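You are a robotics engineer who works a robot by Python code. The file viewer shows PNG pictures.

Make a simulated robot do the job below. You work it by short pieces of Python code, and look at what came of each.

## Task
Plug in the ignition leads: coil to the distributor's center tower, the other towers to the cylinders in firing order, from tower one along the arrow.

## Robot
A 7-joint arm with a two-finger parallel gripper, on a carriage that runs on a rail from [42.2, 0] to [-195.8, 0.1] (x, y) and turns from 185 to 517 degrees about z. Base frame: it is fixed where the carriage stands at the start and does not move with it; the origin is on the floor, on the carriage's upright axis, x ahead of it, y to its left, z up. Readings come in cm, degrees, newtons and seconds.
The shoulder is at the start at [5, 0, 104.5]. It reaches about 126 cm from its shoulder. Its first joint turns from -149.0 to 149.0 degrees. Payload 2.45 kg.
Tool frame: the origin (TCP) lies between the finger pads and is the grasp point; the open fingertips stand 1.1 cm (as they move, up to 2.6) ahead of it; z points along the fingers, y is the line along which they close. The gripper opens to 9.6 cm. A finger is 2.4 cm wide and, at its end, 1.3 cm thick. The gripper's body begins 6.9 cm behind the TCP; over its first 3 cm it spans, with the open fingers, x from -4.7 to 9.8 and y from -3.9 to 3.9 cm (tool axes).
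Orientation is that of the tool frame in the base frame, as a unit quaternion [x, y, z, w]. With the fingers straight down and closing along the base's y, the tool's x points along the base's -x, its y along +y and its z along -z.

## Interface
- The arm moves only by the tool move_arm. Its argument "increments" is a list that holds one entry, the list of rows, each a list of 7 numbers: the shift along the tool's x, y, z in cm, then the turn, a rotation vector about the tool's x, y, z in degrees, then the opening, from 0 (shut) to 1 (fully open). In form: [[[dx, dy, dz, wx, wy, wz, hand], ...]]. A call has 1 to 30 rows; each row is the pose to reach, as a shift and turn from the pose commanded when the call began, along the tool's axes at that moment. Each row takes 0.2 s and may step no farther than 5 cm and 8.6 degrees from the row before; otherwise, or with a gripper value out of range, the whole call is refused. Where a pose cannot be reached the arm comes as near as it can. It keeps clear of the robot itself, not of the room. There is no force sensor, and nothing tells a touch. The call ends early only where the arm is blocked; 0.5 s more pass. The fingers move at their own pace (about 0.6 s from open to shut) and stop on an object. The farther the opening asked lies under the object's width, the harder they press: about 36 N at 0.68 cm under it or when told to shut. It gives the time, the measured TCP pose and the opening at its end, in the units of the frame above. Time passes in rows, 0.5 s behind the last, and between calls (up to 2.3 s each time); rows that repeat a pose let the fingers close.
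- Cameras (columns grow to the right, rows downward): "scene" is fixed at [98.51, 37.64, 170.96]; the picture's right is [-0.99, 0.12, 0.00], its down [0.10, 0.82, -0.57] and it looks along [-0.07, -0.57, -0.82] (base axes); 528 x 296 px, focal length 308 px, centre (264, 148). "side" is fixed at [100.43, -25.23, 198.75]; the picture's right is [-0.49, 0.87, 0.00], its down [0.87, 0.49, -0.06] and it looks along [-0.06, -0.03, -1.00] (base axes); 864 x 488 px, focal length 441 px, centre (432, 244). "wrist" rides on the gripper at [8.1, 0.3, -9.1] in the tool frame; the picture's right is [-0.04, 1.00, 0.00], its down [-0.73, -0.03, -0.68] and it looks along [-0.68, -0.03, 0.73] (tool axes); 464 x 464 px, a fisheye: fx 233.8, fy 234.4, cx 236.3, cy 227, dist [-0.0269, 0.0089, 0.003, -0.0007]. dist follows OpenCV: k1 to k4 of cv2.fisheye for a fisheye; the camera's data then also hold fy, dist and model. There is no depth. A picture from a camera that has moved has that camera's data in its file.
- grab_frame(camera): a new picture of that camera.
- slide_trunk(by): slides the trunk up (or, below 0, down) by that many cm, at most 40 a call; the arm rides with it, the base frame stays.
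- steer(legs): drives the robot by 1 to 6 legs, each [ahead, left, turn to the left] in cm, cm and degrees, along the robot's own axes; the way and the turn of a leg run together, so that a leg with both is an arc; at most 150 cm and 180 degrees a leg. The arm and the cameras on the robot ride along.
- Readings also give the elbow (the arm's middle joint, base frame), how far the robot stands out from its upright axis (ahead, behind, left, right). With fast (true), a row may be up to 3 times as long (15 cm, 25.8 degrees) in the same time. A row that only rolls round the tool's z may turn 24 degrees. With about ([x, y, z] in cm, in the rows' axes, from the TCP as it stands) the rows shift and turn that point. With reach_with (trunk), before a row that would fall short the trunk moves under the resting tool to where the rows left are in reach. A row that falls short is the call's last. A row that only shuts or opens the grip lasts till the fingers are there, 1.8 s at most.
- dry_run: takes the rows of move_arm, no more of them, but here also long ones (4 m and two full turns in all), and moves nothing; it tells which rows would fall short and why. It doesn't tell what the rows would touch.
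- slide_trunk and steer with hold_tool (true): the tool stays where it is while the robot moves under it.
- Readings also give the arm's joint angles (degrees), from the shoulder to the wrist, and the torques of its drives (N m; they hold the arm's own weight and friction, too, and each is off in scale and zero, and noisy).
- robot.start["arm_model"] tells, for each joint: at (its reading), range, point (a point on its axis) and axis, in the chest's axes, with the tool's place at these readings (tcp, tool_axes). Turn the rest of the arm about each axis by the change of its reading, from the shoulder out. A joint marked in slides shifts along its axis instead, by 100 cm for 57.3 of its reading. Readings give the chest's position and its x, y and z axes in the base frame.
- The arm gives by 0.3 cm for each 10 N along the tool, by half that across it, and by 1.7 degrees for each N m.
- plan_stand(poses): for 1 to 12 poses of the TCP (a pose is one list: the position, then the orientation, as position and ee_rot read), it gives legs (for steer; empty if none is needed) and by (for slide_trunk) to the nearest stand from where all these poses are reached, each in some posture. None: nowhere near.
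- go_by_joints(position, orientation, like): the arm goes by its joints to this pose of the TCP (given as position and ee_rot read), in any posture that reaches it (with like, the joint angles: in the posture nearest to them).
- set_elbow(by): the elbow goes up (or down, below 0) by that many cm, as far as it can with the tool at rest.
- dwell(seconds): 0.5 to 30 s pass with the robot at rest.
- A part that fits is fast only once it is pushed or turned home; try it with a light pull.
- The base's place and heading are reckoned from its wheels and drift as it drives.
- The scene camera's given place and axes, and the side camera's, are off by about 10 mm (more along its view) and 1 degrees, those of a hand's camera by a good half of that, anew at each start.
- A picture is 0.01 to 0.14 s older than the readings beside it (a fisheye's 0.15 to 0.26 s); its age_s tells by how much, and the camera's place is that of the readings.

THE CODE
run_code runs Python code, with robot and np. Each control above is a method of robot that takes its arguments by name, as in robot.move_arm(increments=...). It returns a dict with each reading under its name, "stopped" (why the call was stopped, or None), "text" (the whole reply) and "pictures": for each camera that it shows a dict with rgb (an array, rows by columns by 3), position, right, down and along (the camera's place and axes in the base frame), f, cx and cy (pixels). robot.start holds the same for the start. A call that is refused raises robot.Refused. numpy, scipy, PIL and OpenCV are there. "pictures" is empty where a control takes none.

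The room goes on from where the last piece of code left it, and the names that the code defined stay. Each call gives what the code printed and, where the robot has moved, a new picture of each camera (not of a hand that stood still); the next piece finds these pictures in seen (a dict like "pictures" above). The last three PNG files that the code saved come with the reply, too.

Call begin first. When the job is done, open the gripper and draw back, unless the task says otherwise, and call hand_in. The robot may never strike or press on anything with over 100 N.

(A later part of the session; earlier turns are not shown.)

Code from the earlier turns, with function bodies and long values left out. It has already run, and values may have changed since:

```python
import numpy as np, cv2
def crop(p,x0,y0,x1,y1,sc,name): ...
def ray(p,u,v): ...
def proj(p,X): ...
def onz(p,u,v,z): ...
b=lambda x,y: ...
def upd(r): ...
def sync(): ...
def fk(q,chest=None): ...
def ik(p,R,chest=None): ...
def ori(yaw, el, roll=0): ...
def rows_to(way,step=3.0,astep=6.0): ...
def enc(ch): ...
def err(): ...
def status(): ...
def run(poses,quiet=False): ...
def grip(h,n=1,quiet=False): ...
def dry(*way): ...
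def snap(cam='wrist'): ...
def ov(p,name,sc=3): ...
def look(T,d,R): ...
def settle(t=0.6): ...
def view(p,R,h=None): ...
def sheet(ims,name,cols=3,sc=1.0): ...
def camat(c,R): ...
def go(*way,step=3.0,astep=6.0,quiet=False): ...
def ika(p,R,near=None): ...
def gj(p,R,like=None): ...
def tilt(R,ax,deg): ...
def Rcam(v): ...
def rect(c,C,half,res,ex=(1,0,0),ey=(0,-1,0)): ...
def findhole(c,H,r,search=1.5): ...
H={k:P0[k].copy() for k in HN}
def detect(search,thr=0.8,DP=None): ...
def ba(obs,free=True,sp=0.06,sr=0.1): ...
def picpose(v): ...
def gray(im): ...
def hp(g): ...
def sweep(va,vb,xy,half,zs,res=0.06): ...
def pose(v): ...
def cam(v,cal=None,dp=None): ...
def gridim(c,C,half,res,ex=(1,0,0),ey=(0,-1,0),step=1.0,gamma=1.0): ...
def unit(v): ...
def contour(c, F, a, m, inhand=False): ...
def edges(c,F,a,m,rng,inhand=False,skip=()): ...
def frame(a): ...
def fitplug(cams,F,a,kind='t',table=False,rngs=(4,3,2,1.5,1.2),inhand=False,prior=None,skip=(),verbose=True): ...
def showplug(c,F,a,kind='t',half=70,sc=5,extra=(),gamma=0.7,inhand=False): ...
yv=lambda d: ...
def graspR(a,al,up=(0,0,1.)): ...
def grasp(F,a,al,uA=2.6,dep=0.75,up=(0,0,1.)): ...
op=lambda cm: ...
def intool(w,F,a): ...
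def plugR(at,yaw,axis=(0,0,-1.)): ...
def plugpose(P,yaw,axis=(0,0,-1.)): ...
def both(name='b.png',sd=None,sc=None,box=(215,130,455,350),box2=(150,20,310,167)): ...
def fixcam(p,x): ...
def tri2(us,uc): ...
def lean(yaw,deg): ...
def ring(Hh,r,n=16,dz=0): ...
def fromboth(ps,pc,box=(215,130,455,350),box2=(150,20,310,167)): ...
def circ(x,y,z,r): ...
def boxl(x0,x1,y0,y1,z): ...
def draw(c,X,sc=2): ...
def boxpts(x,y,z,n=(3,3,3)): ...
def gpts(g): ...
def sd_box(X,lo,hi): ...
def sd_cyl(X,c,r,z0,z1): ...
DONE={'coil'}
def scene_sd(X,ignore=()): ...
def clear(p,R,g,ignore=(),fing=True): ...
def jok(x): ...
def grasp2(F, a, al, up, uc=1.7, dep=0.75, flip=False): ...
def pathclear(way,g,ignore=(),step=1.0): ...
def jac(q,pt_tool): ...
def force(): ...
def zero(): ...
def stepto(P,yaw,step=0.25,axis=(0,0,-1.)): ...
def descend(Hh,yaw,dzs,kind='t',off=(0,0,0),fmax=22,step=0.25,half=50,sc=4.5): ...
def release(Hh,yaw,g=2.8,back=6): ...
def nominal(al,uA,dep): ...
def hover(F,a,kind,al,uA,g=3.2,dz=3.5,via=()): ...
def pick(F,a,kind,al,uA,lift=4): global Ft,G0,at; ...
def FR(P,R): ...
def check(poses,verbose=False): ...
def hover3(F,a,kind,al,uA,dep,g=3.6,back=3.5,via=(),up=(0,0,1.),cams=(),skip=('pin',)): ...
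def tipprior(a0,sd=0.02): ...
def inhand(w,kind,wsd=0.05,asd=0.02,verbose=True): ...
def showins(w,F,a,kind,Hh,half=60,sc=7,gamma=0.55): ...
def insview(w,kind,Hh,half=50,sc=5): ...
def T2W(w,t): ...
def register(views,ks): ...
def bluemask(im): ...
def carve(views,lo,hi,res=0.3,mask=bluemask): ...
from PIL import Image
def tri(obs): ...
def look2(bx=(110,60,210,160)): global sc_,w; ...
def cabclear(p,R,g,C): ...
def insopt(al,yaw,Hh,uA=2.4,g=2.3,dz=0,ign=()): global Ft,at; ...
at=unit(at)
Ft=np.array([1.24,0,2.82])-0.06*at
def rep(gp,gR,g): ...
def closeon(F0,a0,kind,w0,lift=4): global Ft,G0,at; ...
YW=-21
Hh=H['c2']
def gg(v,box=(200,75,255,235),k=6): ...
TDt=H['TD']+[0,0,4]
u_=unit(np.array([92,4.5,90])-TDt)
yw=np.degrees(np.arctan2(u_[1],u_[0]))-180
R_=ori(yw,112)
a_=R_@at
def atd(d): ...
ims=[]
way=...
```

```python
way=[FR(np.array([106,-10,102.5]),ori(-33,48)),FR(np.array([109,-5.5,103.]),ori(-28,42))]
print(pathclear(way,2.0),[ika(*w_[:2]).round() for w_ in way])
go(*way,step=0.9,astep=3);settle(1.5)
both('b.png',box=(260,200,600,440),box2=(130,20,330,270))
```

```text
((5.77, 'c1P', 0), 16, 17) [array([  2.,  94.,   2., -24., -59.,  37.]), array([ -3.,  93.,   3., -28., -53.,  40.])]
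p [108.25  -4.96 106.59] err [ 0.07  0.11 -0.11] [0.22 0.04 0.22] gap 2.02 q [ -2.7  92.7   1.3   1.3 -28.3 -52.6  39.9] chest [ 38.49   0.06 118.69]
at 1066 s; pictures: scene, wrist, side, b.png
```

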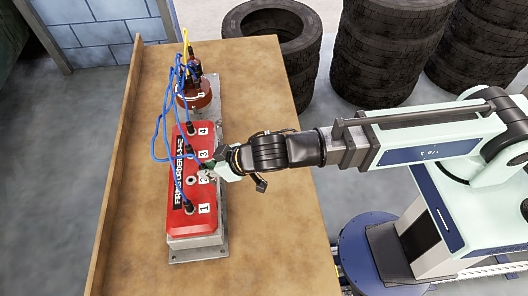

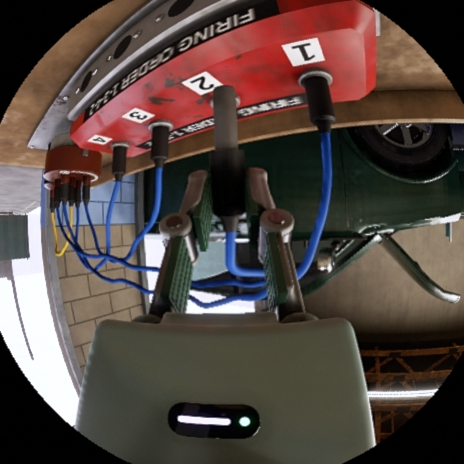

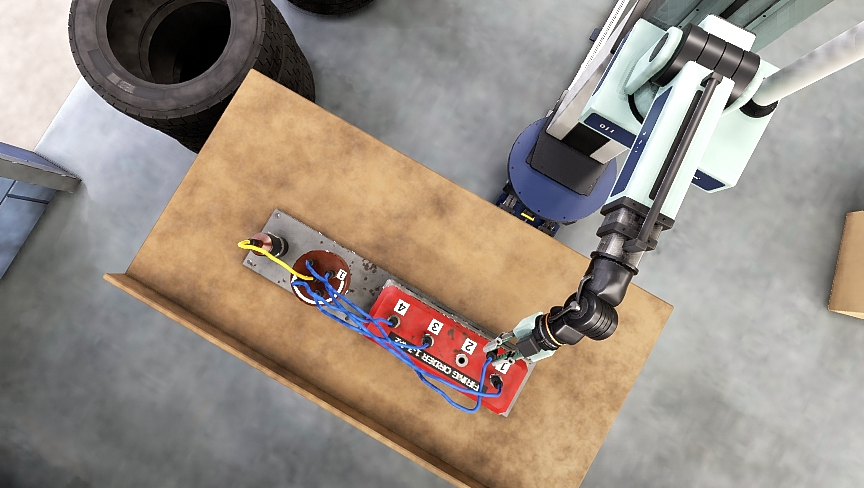

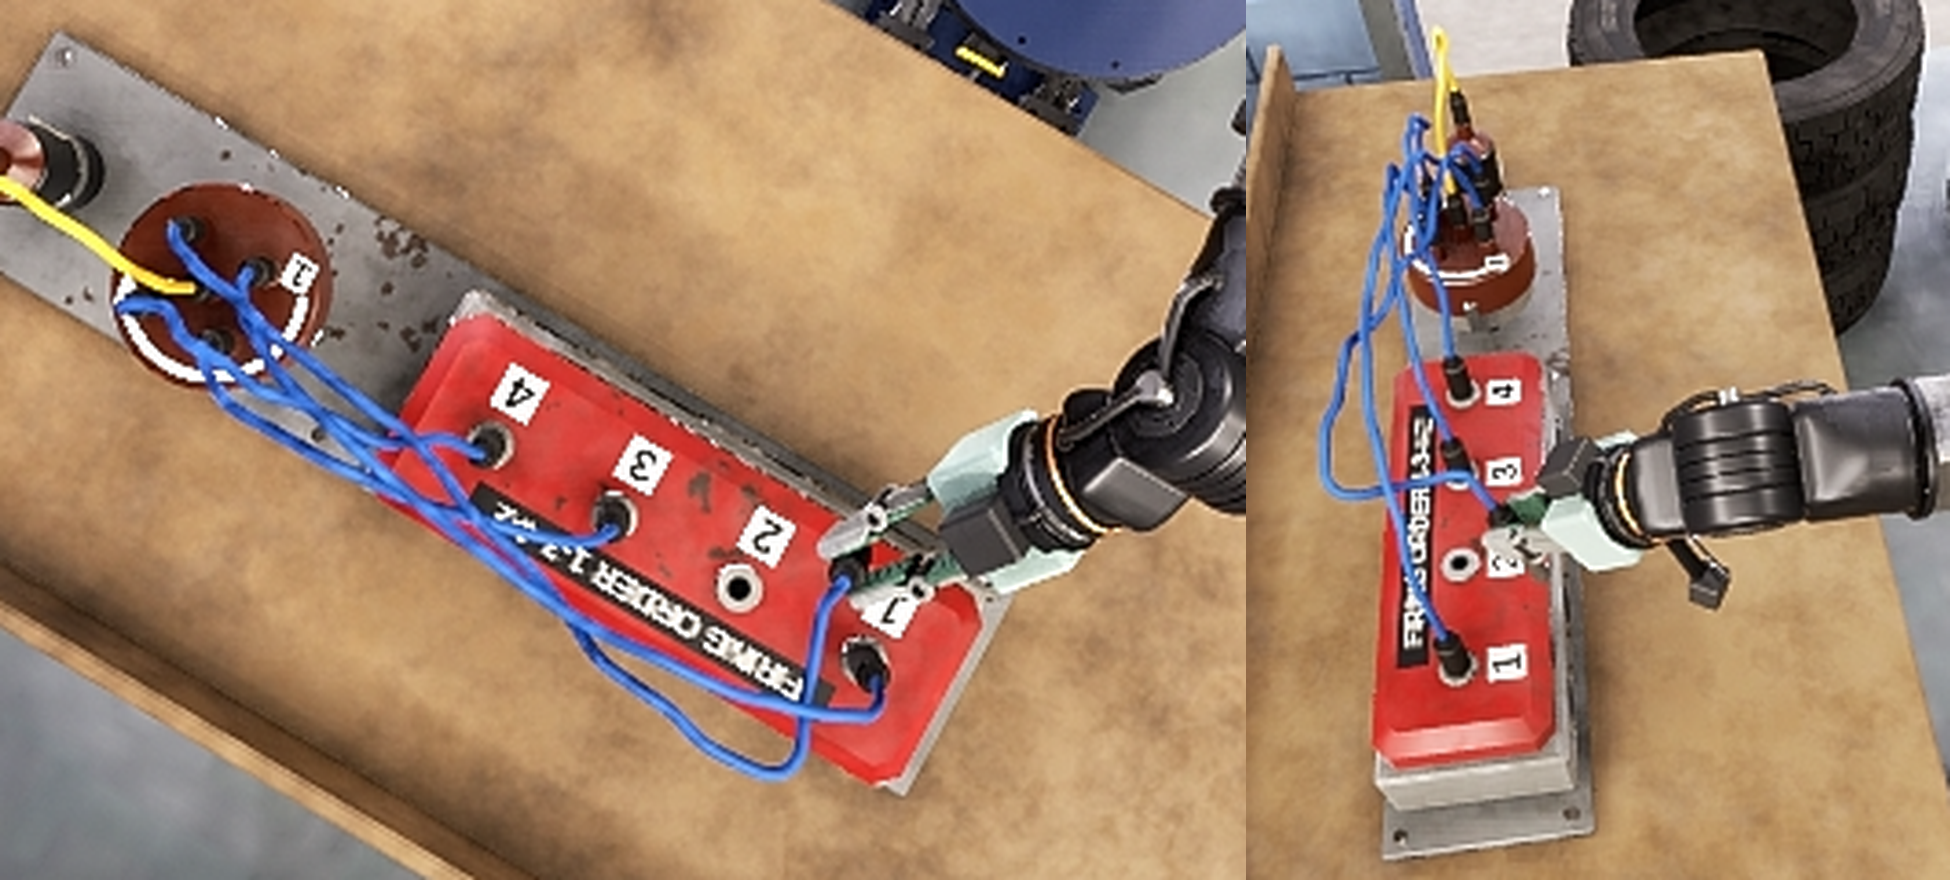

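```python
way=[plugpose(Hh+[-2.0,1.0,6.0],YW),plugpose(Hh+[0,0,4.8],YW)]
print(pathclear(way,2.0),[ika(*w_[:2]).round() for w_ in way])
go(*way,step=0.8,astep=2.5);settle(1.5);w=snap();cam(w)
print('tip-H',T2W(w,Ft+4*at)-Hh);F2,a2=inhand(w,'s')
sheet([showins(w,T2W(w,Ft),w['pose'][1]@at,'s',Hh,half=110,sc=4)],'a.png',1)
both('b.png',box=(260,220,560,440),box2=(110,20,290,270))
```

```text
((5.02, 'c1P', 1), 7, 8) [array([  0.,  85.,   2., -43., -28.,  48.]), array([  2.,  83.,   3., -43., -26.,  48.])]
p [113.55  -8.42 103.55] err [ 0.15 -0.04 -0.03] [-0.09 -0.05  0.07] gap 2.02 q [  1.6  83.4   1.7   1.7 -43.  -26.1  48.4] chest [ 38.48   0.06 118.69]
tip-H [0.1  0.04 0.68]
F [115.36  -9.06 100.19] a [0.01, -0.002, -1.0] yaw -12.8 pitch -89.4 {'boot': (16, -0.003), 'front': (7, -0.006), 'tip': (5, -0.006)}
in tool [ 2.12 -0.01  3.2 ] [0.901, 0.001, 0.433] was [2.13 0.   3.17] [0.905, 0.0, 0.425]
at 1071 s; pictures: scene, wrist, side, a.png, b.png
```

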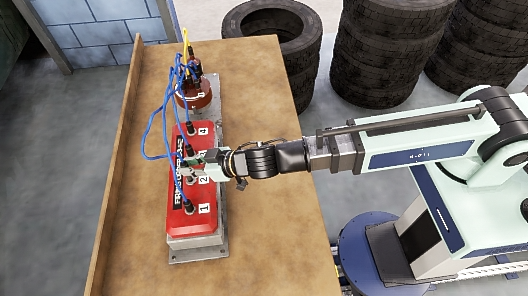

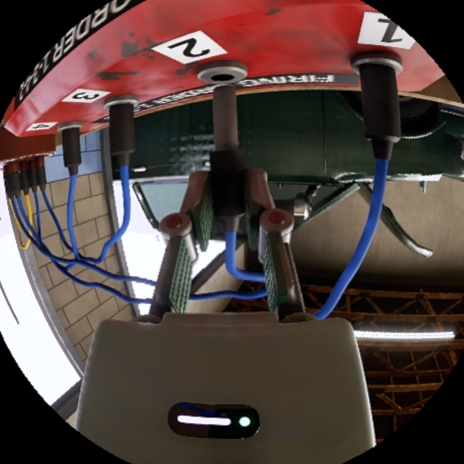

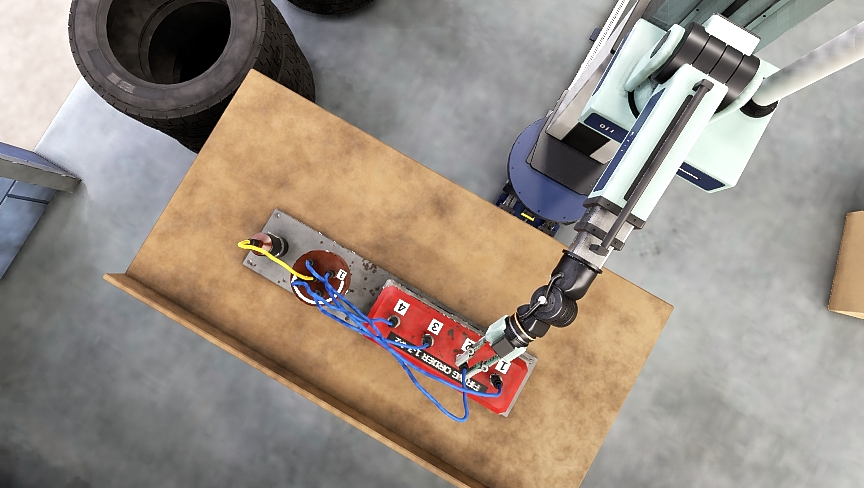

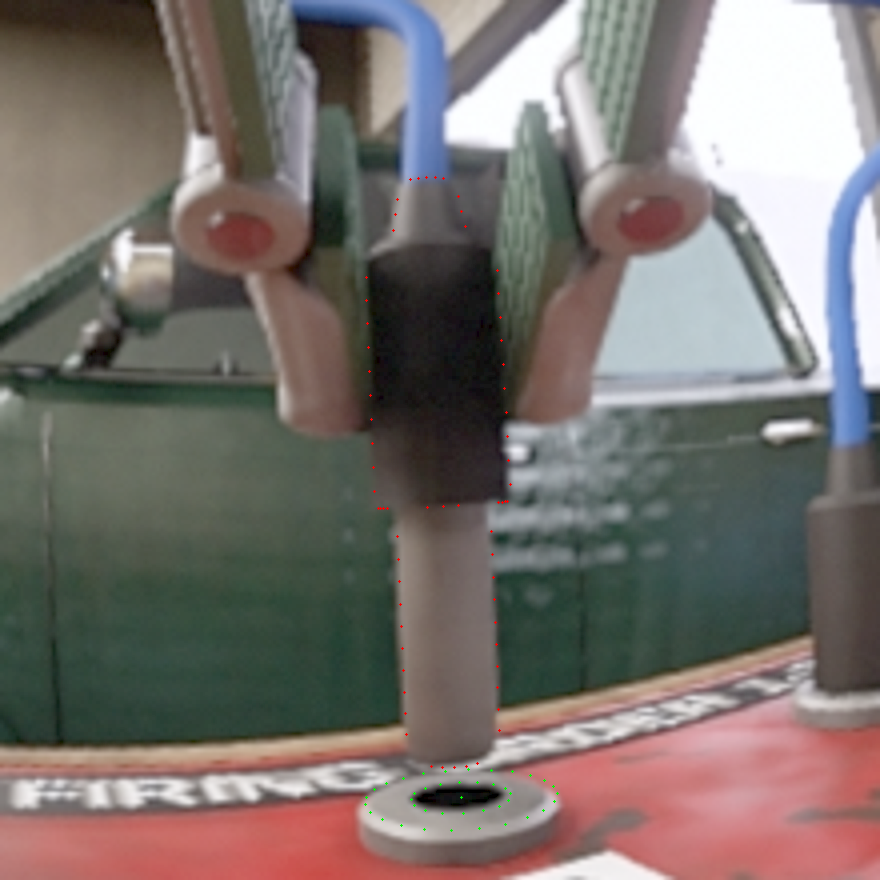

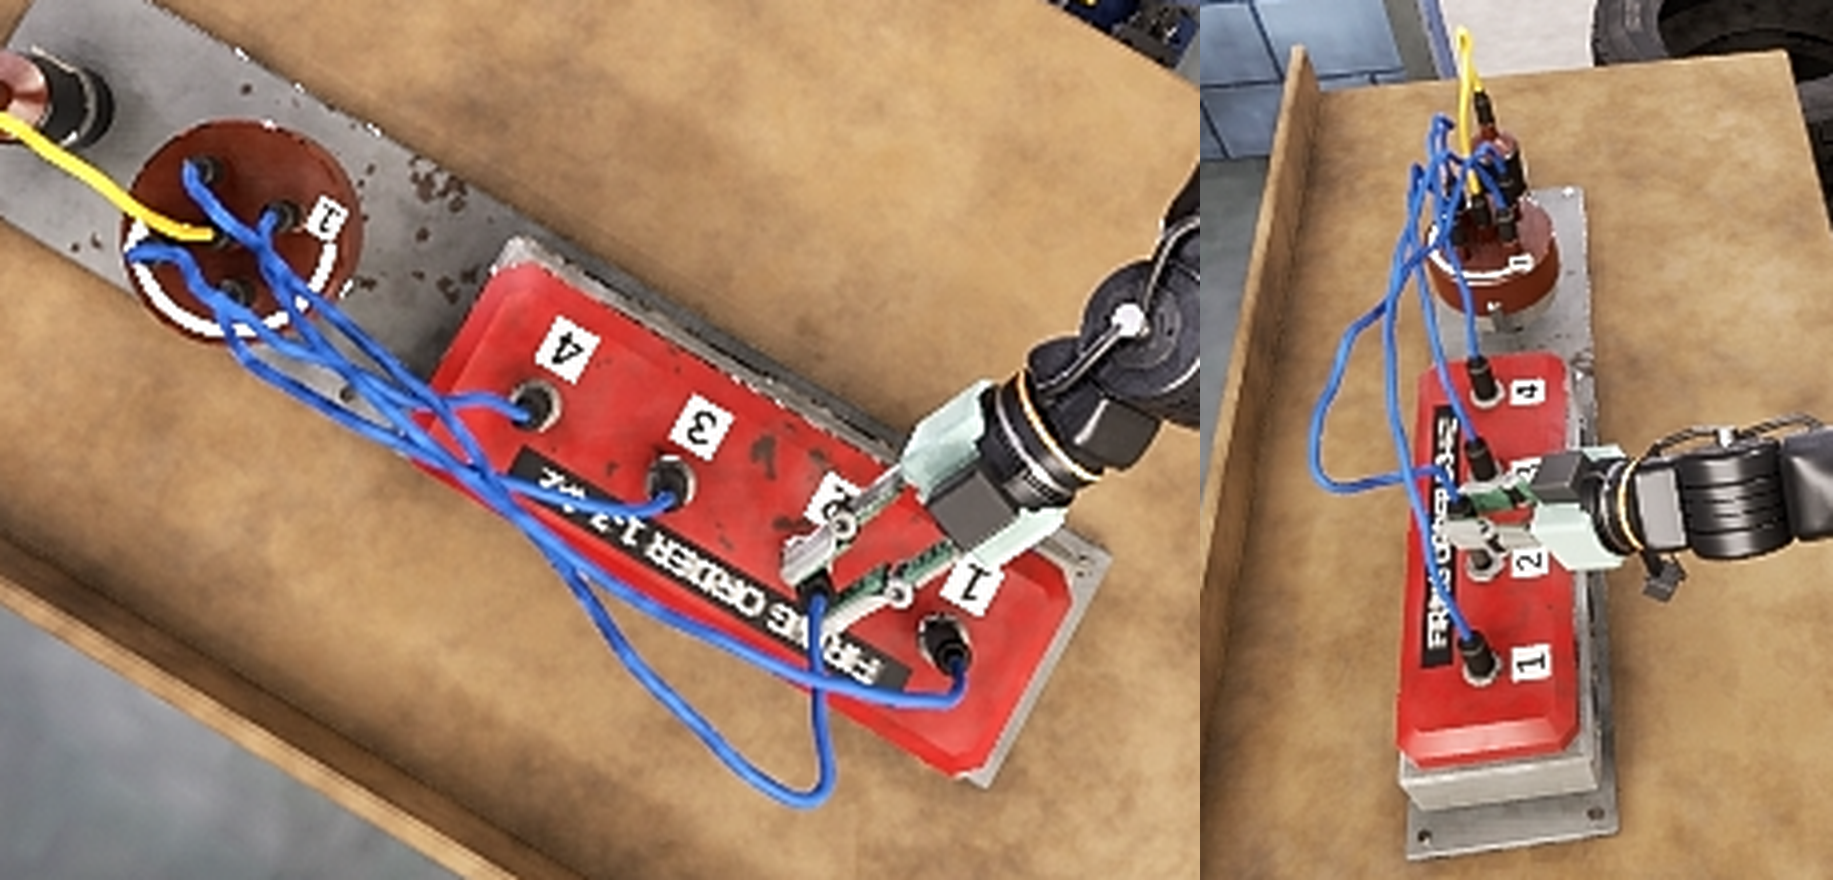

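```python
OFF=np.array([-0.05,-0.03,0])
go(plugpose(Hh+OFF+[0,0,4.45],YW),step=0.25,quiet=True);settle();zero();w=snap();cam(w);print(T2W(w,Ft+4*at)-Hh)
w=descend(Hh,YW,(3.9,3.3,2.7,2.0),'s',off=OFF,fmax=14)
```

```text
[0.04 0.01 0.35]
cmd [115.18  -9.11  99.4 ] F-cmd [ 0.05  0.09 -0.18] force on tool [-0.   0.8 -0.4] rot [ 0.01 -0.07  0.13] gap 2.02
cmd [115.18  -9.11  98.8 ] F-cmd [ 0.03  0.04 -0.16] force on tool [0.4 0.8 0.2] rot [ 0.01 -0.07  0.13] gap 2.02
cmd [115.18  -9.11  98.2 ] F-cmd [ 0.1   0.03 -0.09] force on tool [0.9 0.4 0.3] rot [ 0.01 -0.07  0.13] gap 2.02
cmd [115.18  -9.11  97.5 ] F-cmd [-0.01  0.06  0.02] force on tool [ 0.4 -0.1  3.6] rot [-0.1  -0.11  0.05] gap 2.02
at 1078 s; pictures: scene, wrist, side, a.png
```

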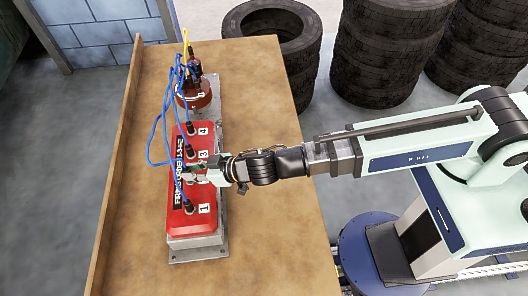

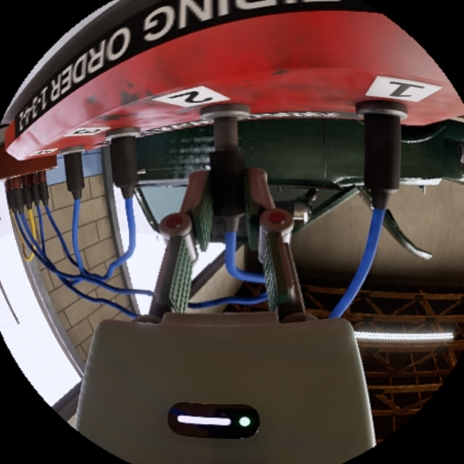

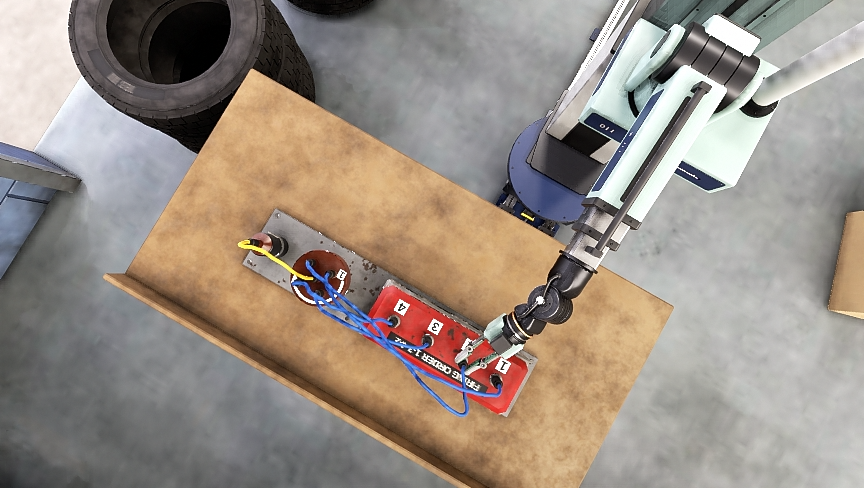

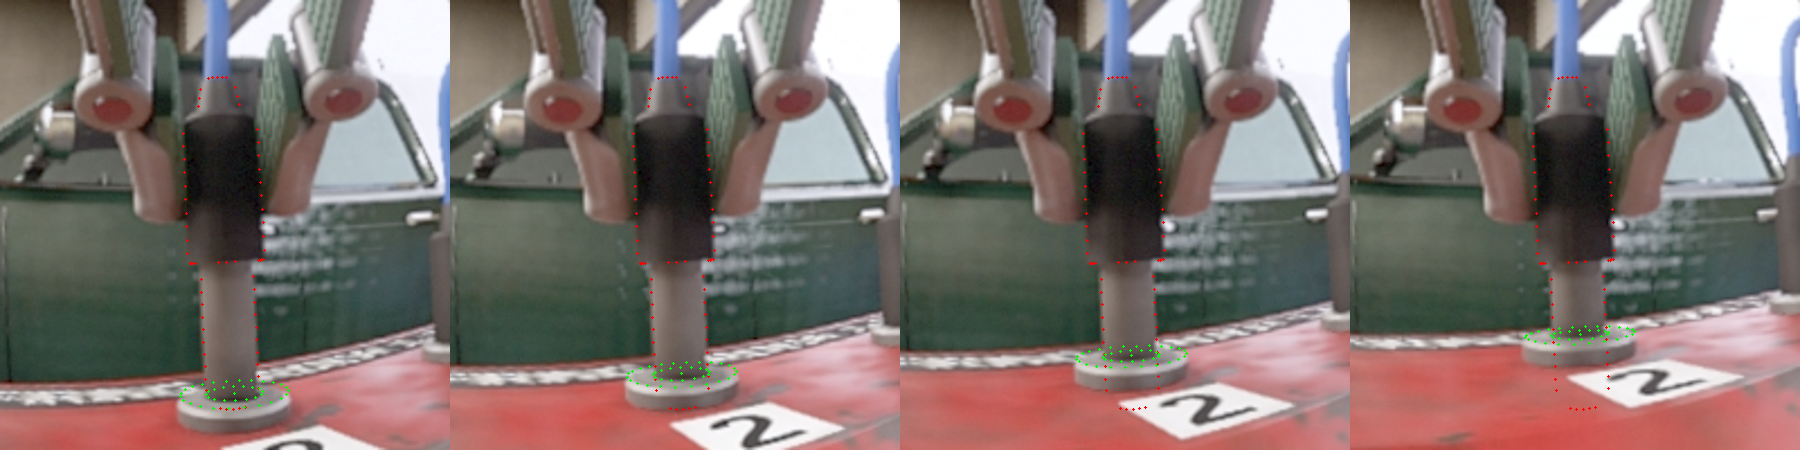

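```python
w=descend(Hh,YW,(1.3,0.7,0.1,-0.4,-0.75,-1.0,-0.15,0.2),'s',off=OFF,fmax=34)
```

```text
cmd [115.18  -9.11  96.8 ] F-cmd [0.   0.04 0.3 ] force on tool [ 1.3 -1.   9.7] rot [-0.21 -0.55  0.33] gap 2.02
cmd [115.18  -9.11  96.2 ] F-cmd [0.02 0.06 0.31] force on tool [ 1.8 -0.9  9.9] rot [-0.42 -0.67  0.2 ] gap 2.02
cmd [115.18  -9.11  95.6 ] F-cmd [0.02 0.05 0.32] force on tool [ 2.6 -1.5  9.9] rot [-0.31 -0.59  0.25] gap 2.02
cmd [115.18  -9.11  95.1 ] F-cmd [-0.05  0.09  0.3 ] force on tool [ 3.2 -0.9  9.6] rot [-0.22 -0.44  0.16] gap 2.02
cmd [115.18  -9.11  94.75] F-cmd [-0.08  0.08  0.7 ] force on tool [ 4.6 -2.7 20.3] rot [-0.42 -0.83  0.35] gap 2.02
cmd [115.18  -9.11  94.5 ] F-cmd [-0.04  0.04  0.9 ] force on tool [ 5.2 -4.4 25.2] rot [-0.54 -1.16  0.46] gap 2.02
cmd [115.18  -9.11  95.35] F-cmd [-0.05  0.12  0.1 ] force on tool [ 2.3 -0.2  5. ] rot [-0.27 -0.34  0.25] gap 2.02
cmd [115.18  -9.11  95.7 ] F-cmd [ 0.06  0.01 -0.28] force on tool [ 1.8 -0.2 -8. ] rot [0.08 0.34 0.13] gap 2.02
at 1088 s; pictures: scene, wrist, side, a.png
```

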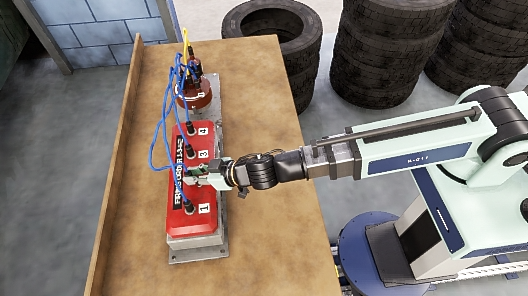

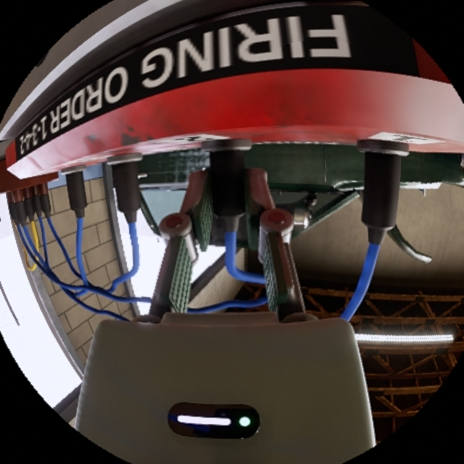

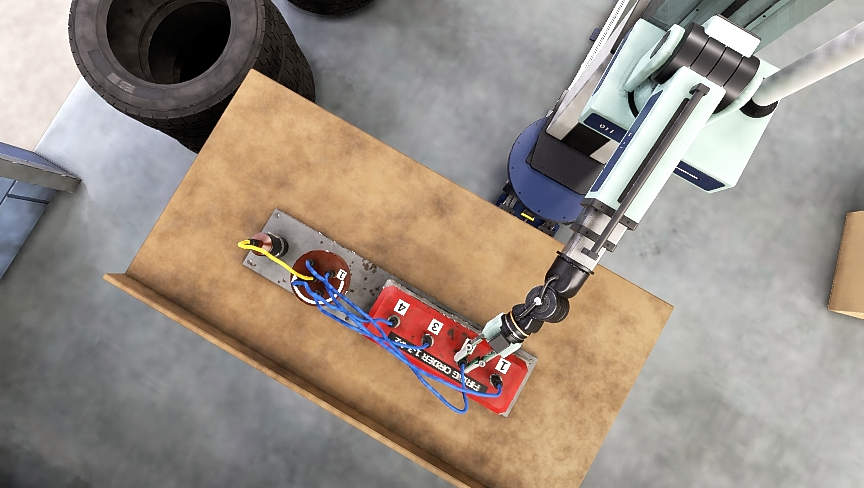

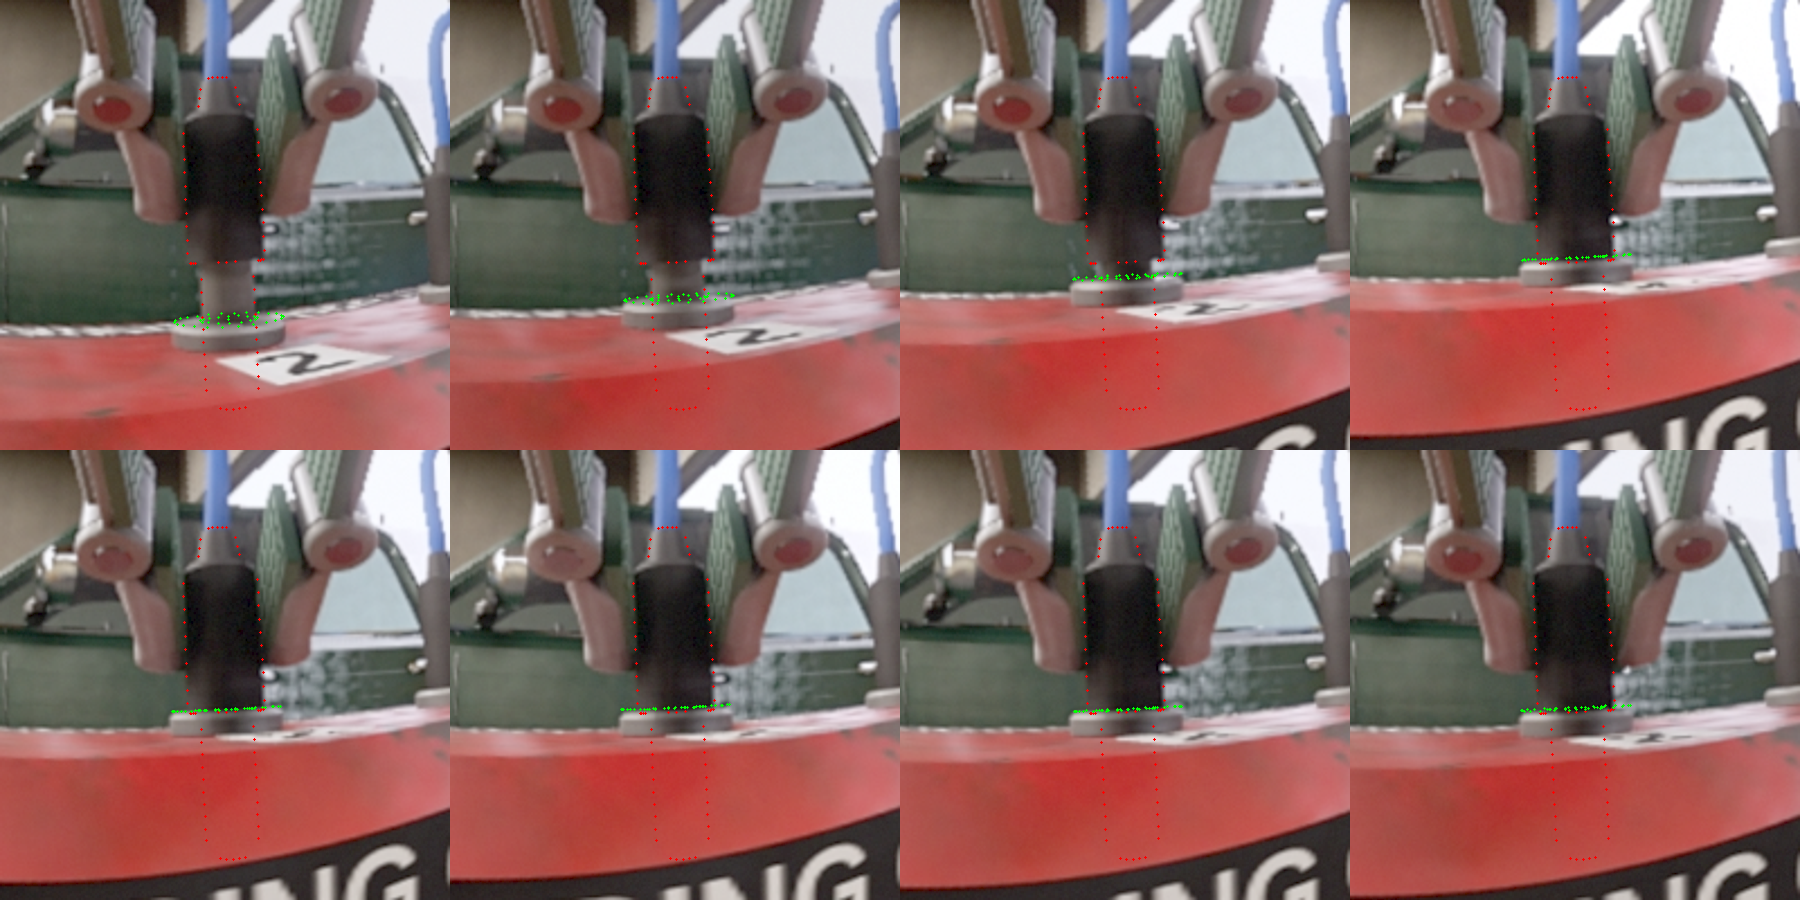

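```python
w=release(Hh+OFF,YW,3.5,4.2);DONE.add('c2');wc2=w
def up(v,box,k=3,g=0.65):
    x=(255*(v['rgb']/255.)**g).astype(np.uint8);im=Image.fromarray(x).crop(box).rotate(180);return np.array(im.resize((im.width*k,im.height*k),Image.LANCZOS))
ims=[up(w,(30,60,430,240),4)]
way=[(np.array([107.5,-12,103.]),ori(-10,35)),(np.array([106.0,-23,101.5]),ori(0,30))]
print(pathclear(way,3.5),[ika(*w_[:2]).round() for w_ in way])
go(*way,step=1.2,astep=3,quiet=True);settle(1);v=snap();ims.append(up(v,(30,60,430,240),4))
Image.fromarray(np.concatenate(ims,0)).save('a.png')
way=[(np.array([104.5,-40,104.]),ori(5,28)),(np.array([104.5,-53,104.0]),ori(8,27))]
print(pathclear(way,3.5),[ika(*w_[:2]).round() for w_ in way])
go(*way,step=1.5,astep=3,quiet=True);settle(1);v=snap()
Image.fromarray(up(v,(90,70,370,230),6)).save('c.png')
```

```text
((2.59, 'c2P', 0), 0, 19) [array([ 11.,  86.,   1.,   1., -31.,  -2.]), array([  28.,   83.,    2., -135.,   34.,  126.])]
((4.53, 'TDP', 0), 24, 31) [array([ 45.,  86.,   8.,  58., -53., -73.]), array([ 53.,  86.,  14.,  62., -62., -80.])]
at 1103 s; pictures: scene, wrist, side, a.png, c.png
```

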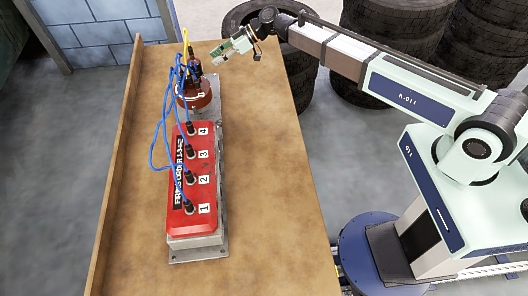

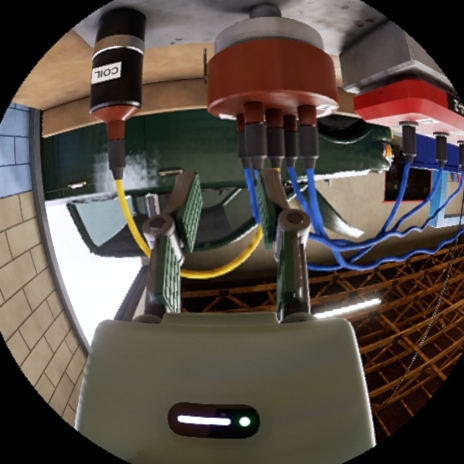

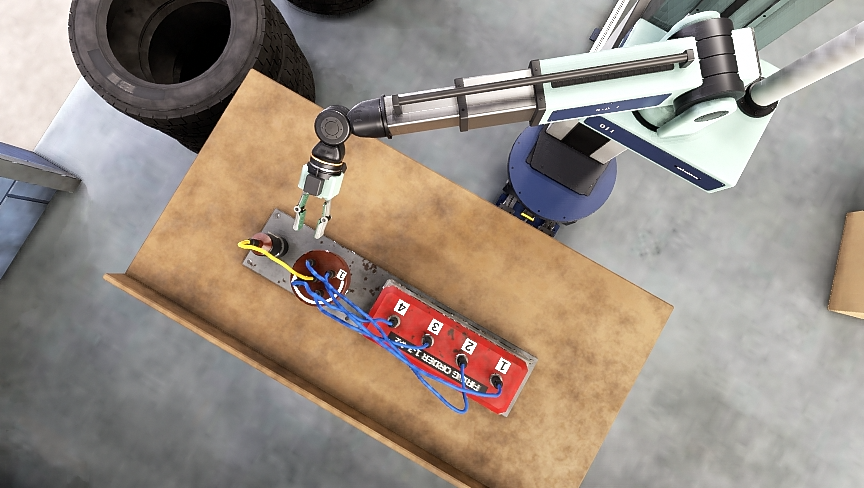

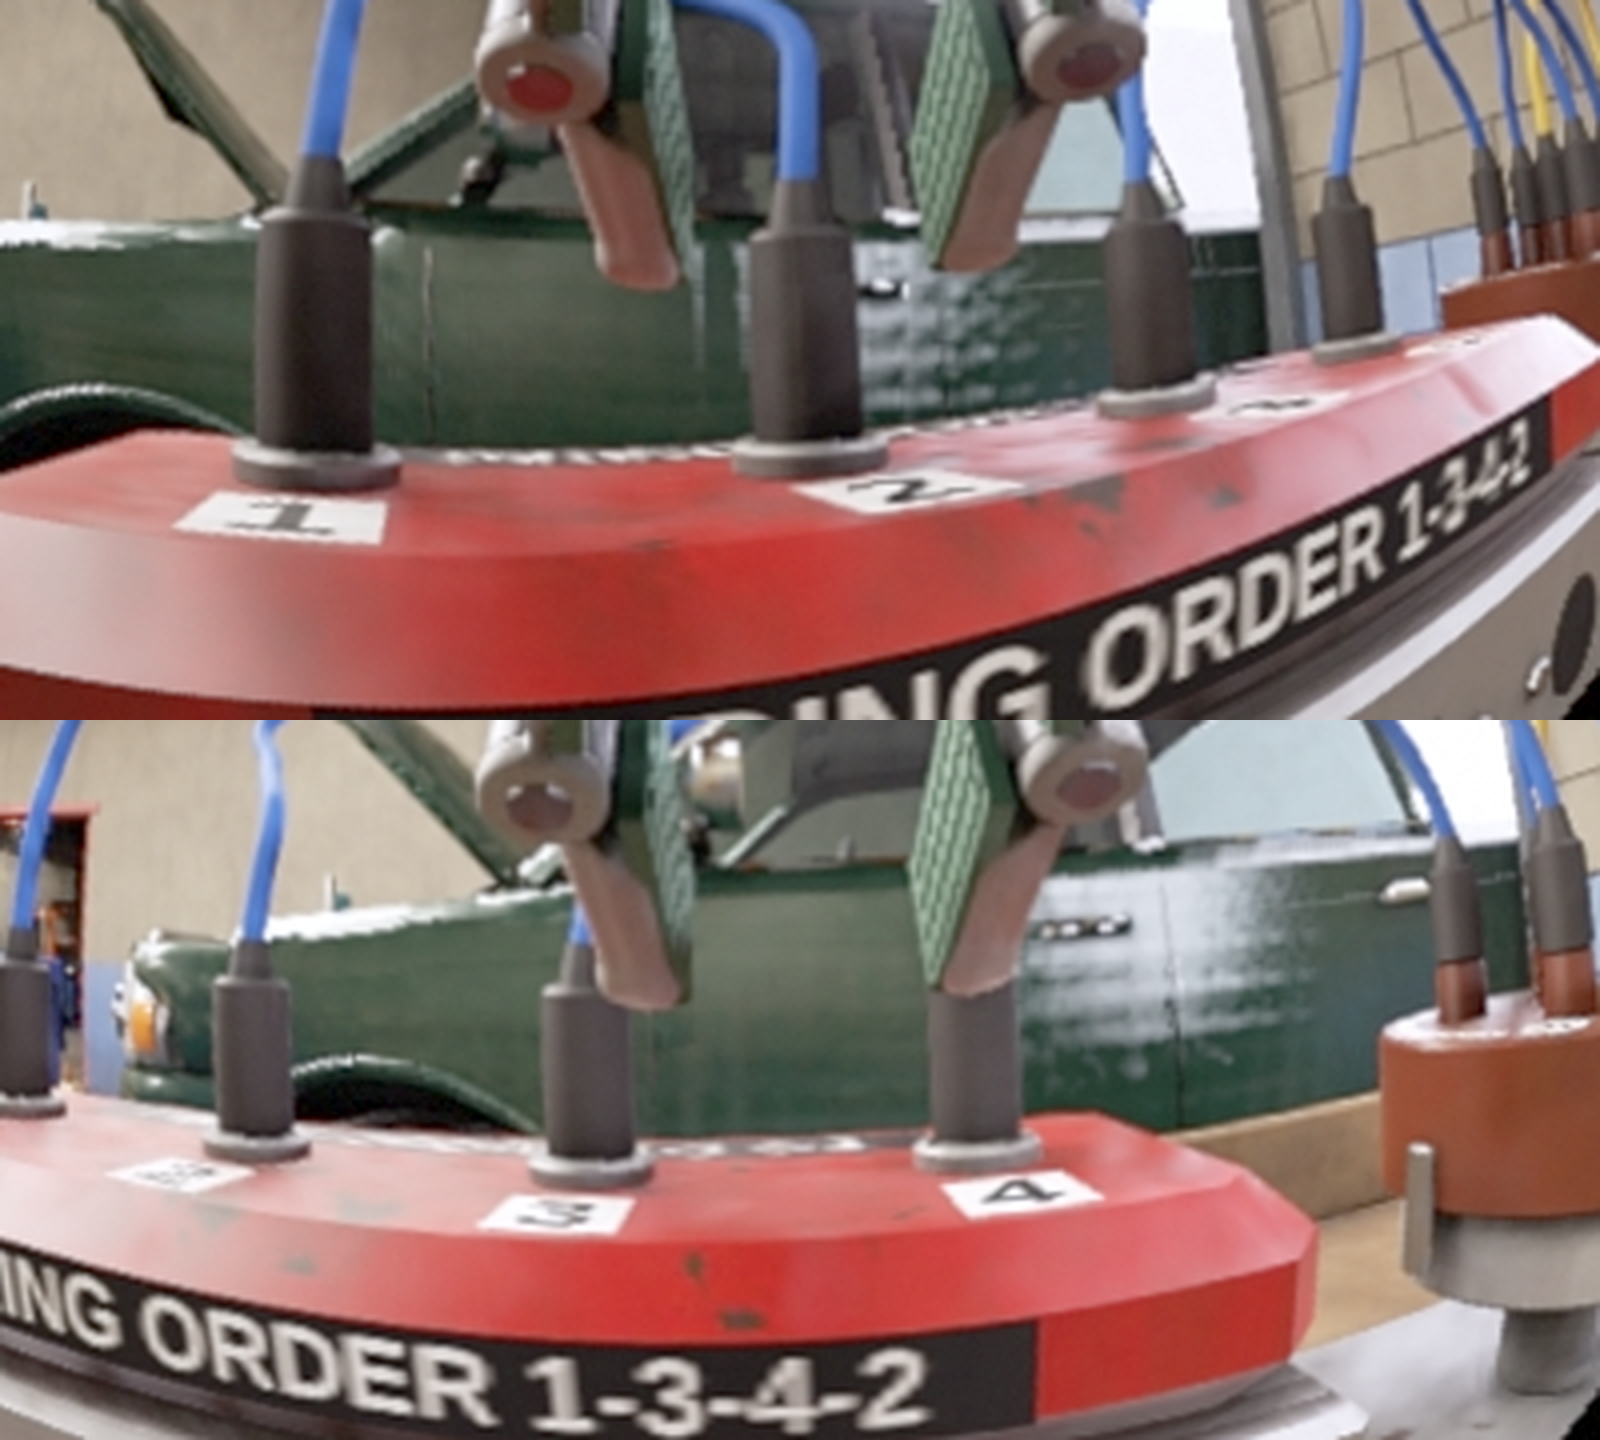

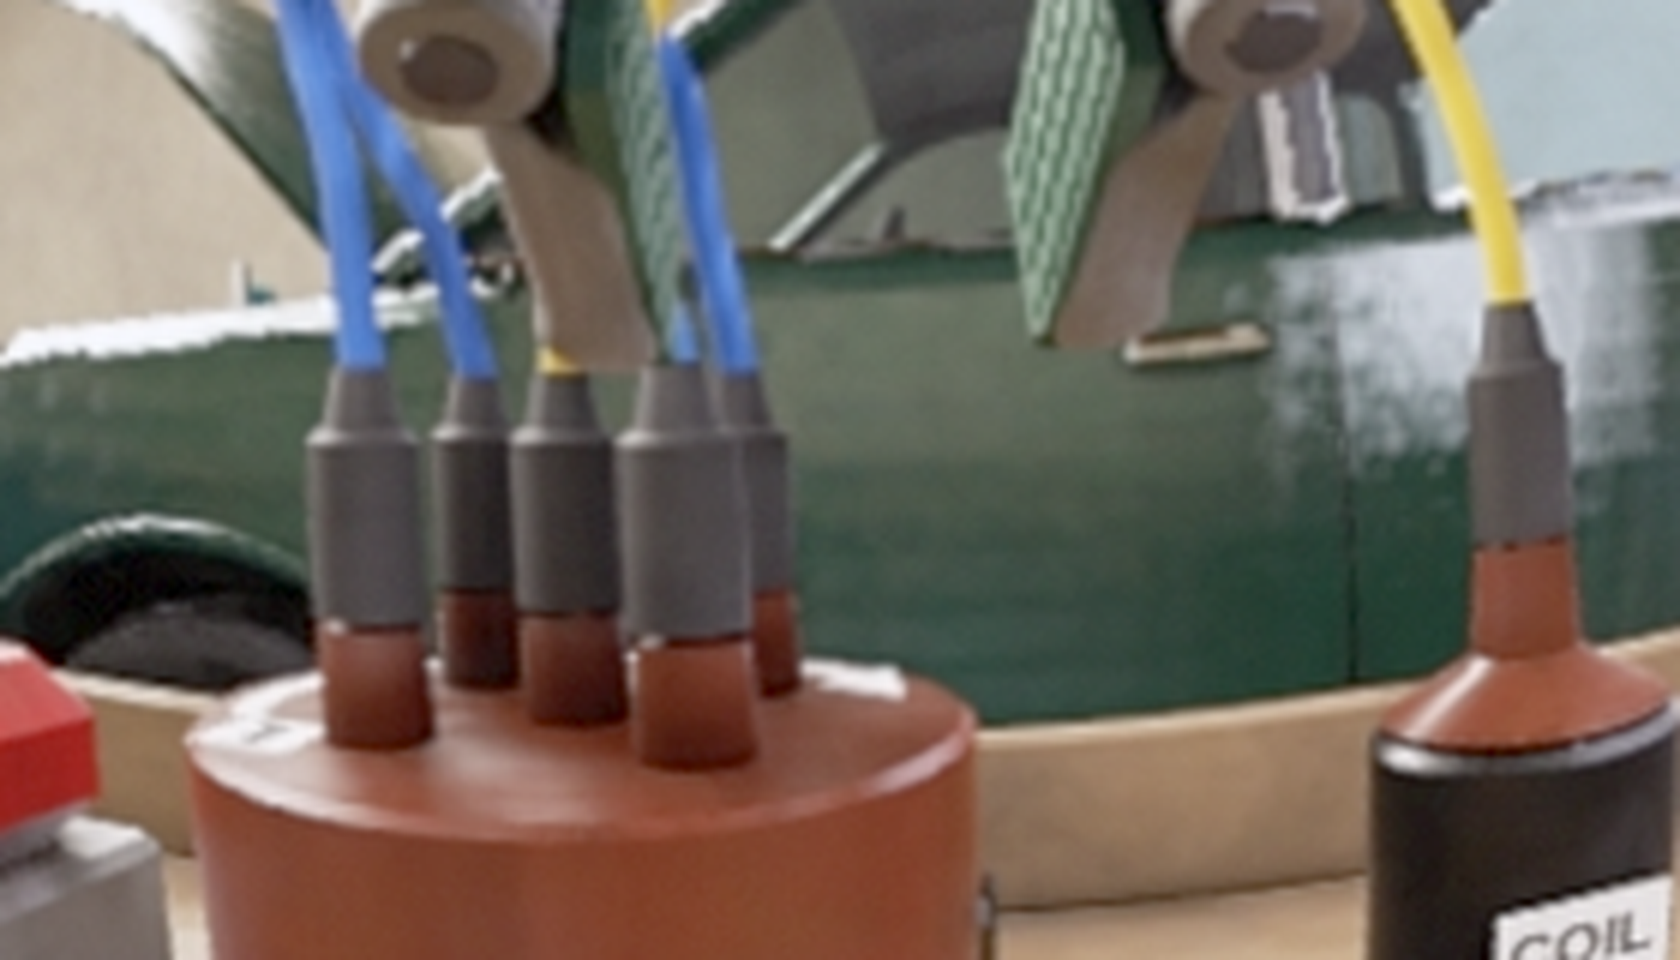

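```python
way=[(np.array([102,-55,112.]),ori(10,50)),(np.array([108,-56,120.]),ori(20,80))]
print(pathclear(way,3.5),[ika(*w_[:2]).round() for w_ in way])
go(*way,step=1.5,astep=4,quiet=True);settle(1);v=snap();c_=cam(v)
im=gridim(c_,np.array([115.23,-47.05,96.0]),9,0.02,ex=(1,0,0),ey=(0,-1,0),step=100)
Image.fromarray(np.asarray(im)).save('a.png')
both('b.png',box=(230,220,560,440),box2=(110,20,290,270))
```

```text
((5.6, 'TDP', 0), 0, 20) [array([ 52.,  98.,  16.,  35., -79., -63.]), array([  43.,  105.,   23.,    9., -100.,  -61.])]
at 1107 s; pictures: scene, wrist, side, a.png, b.png
```

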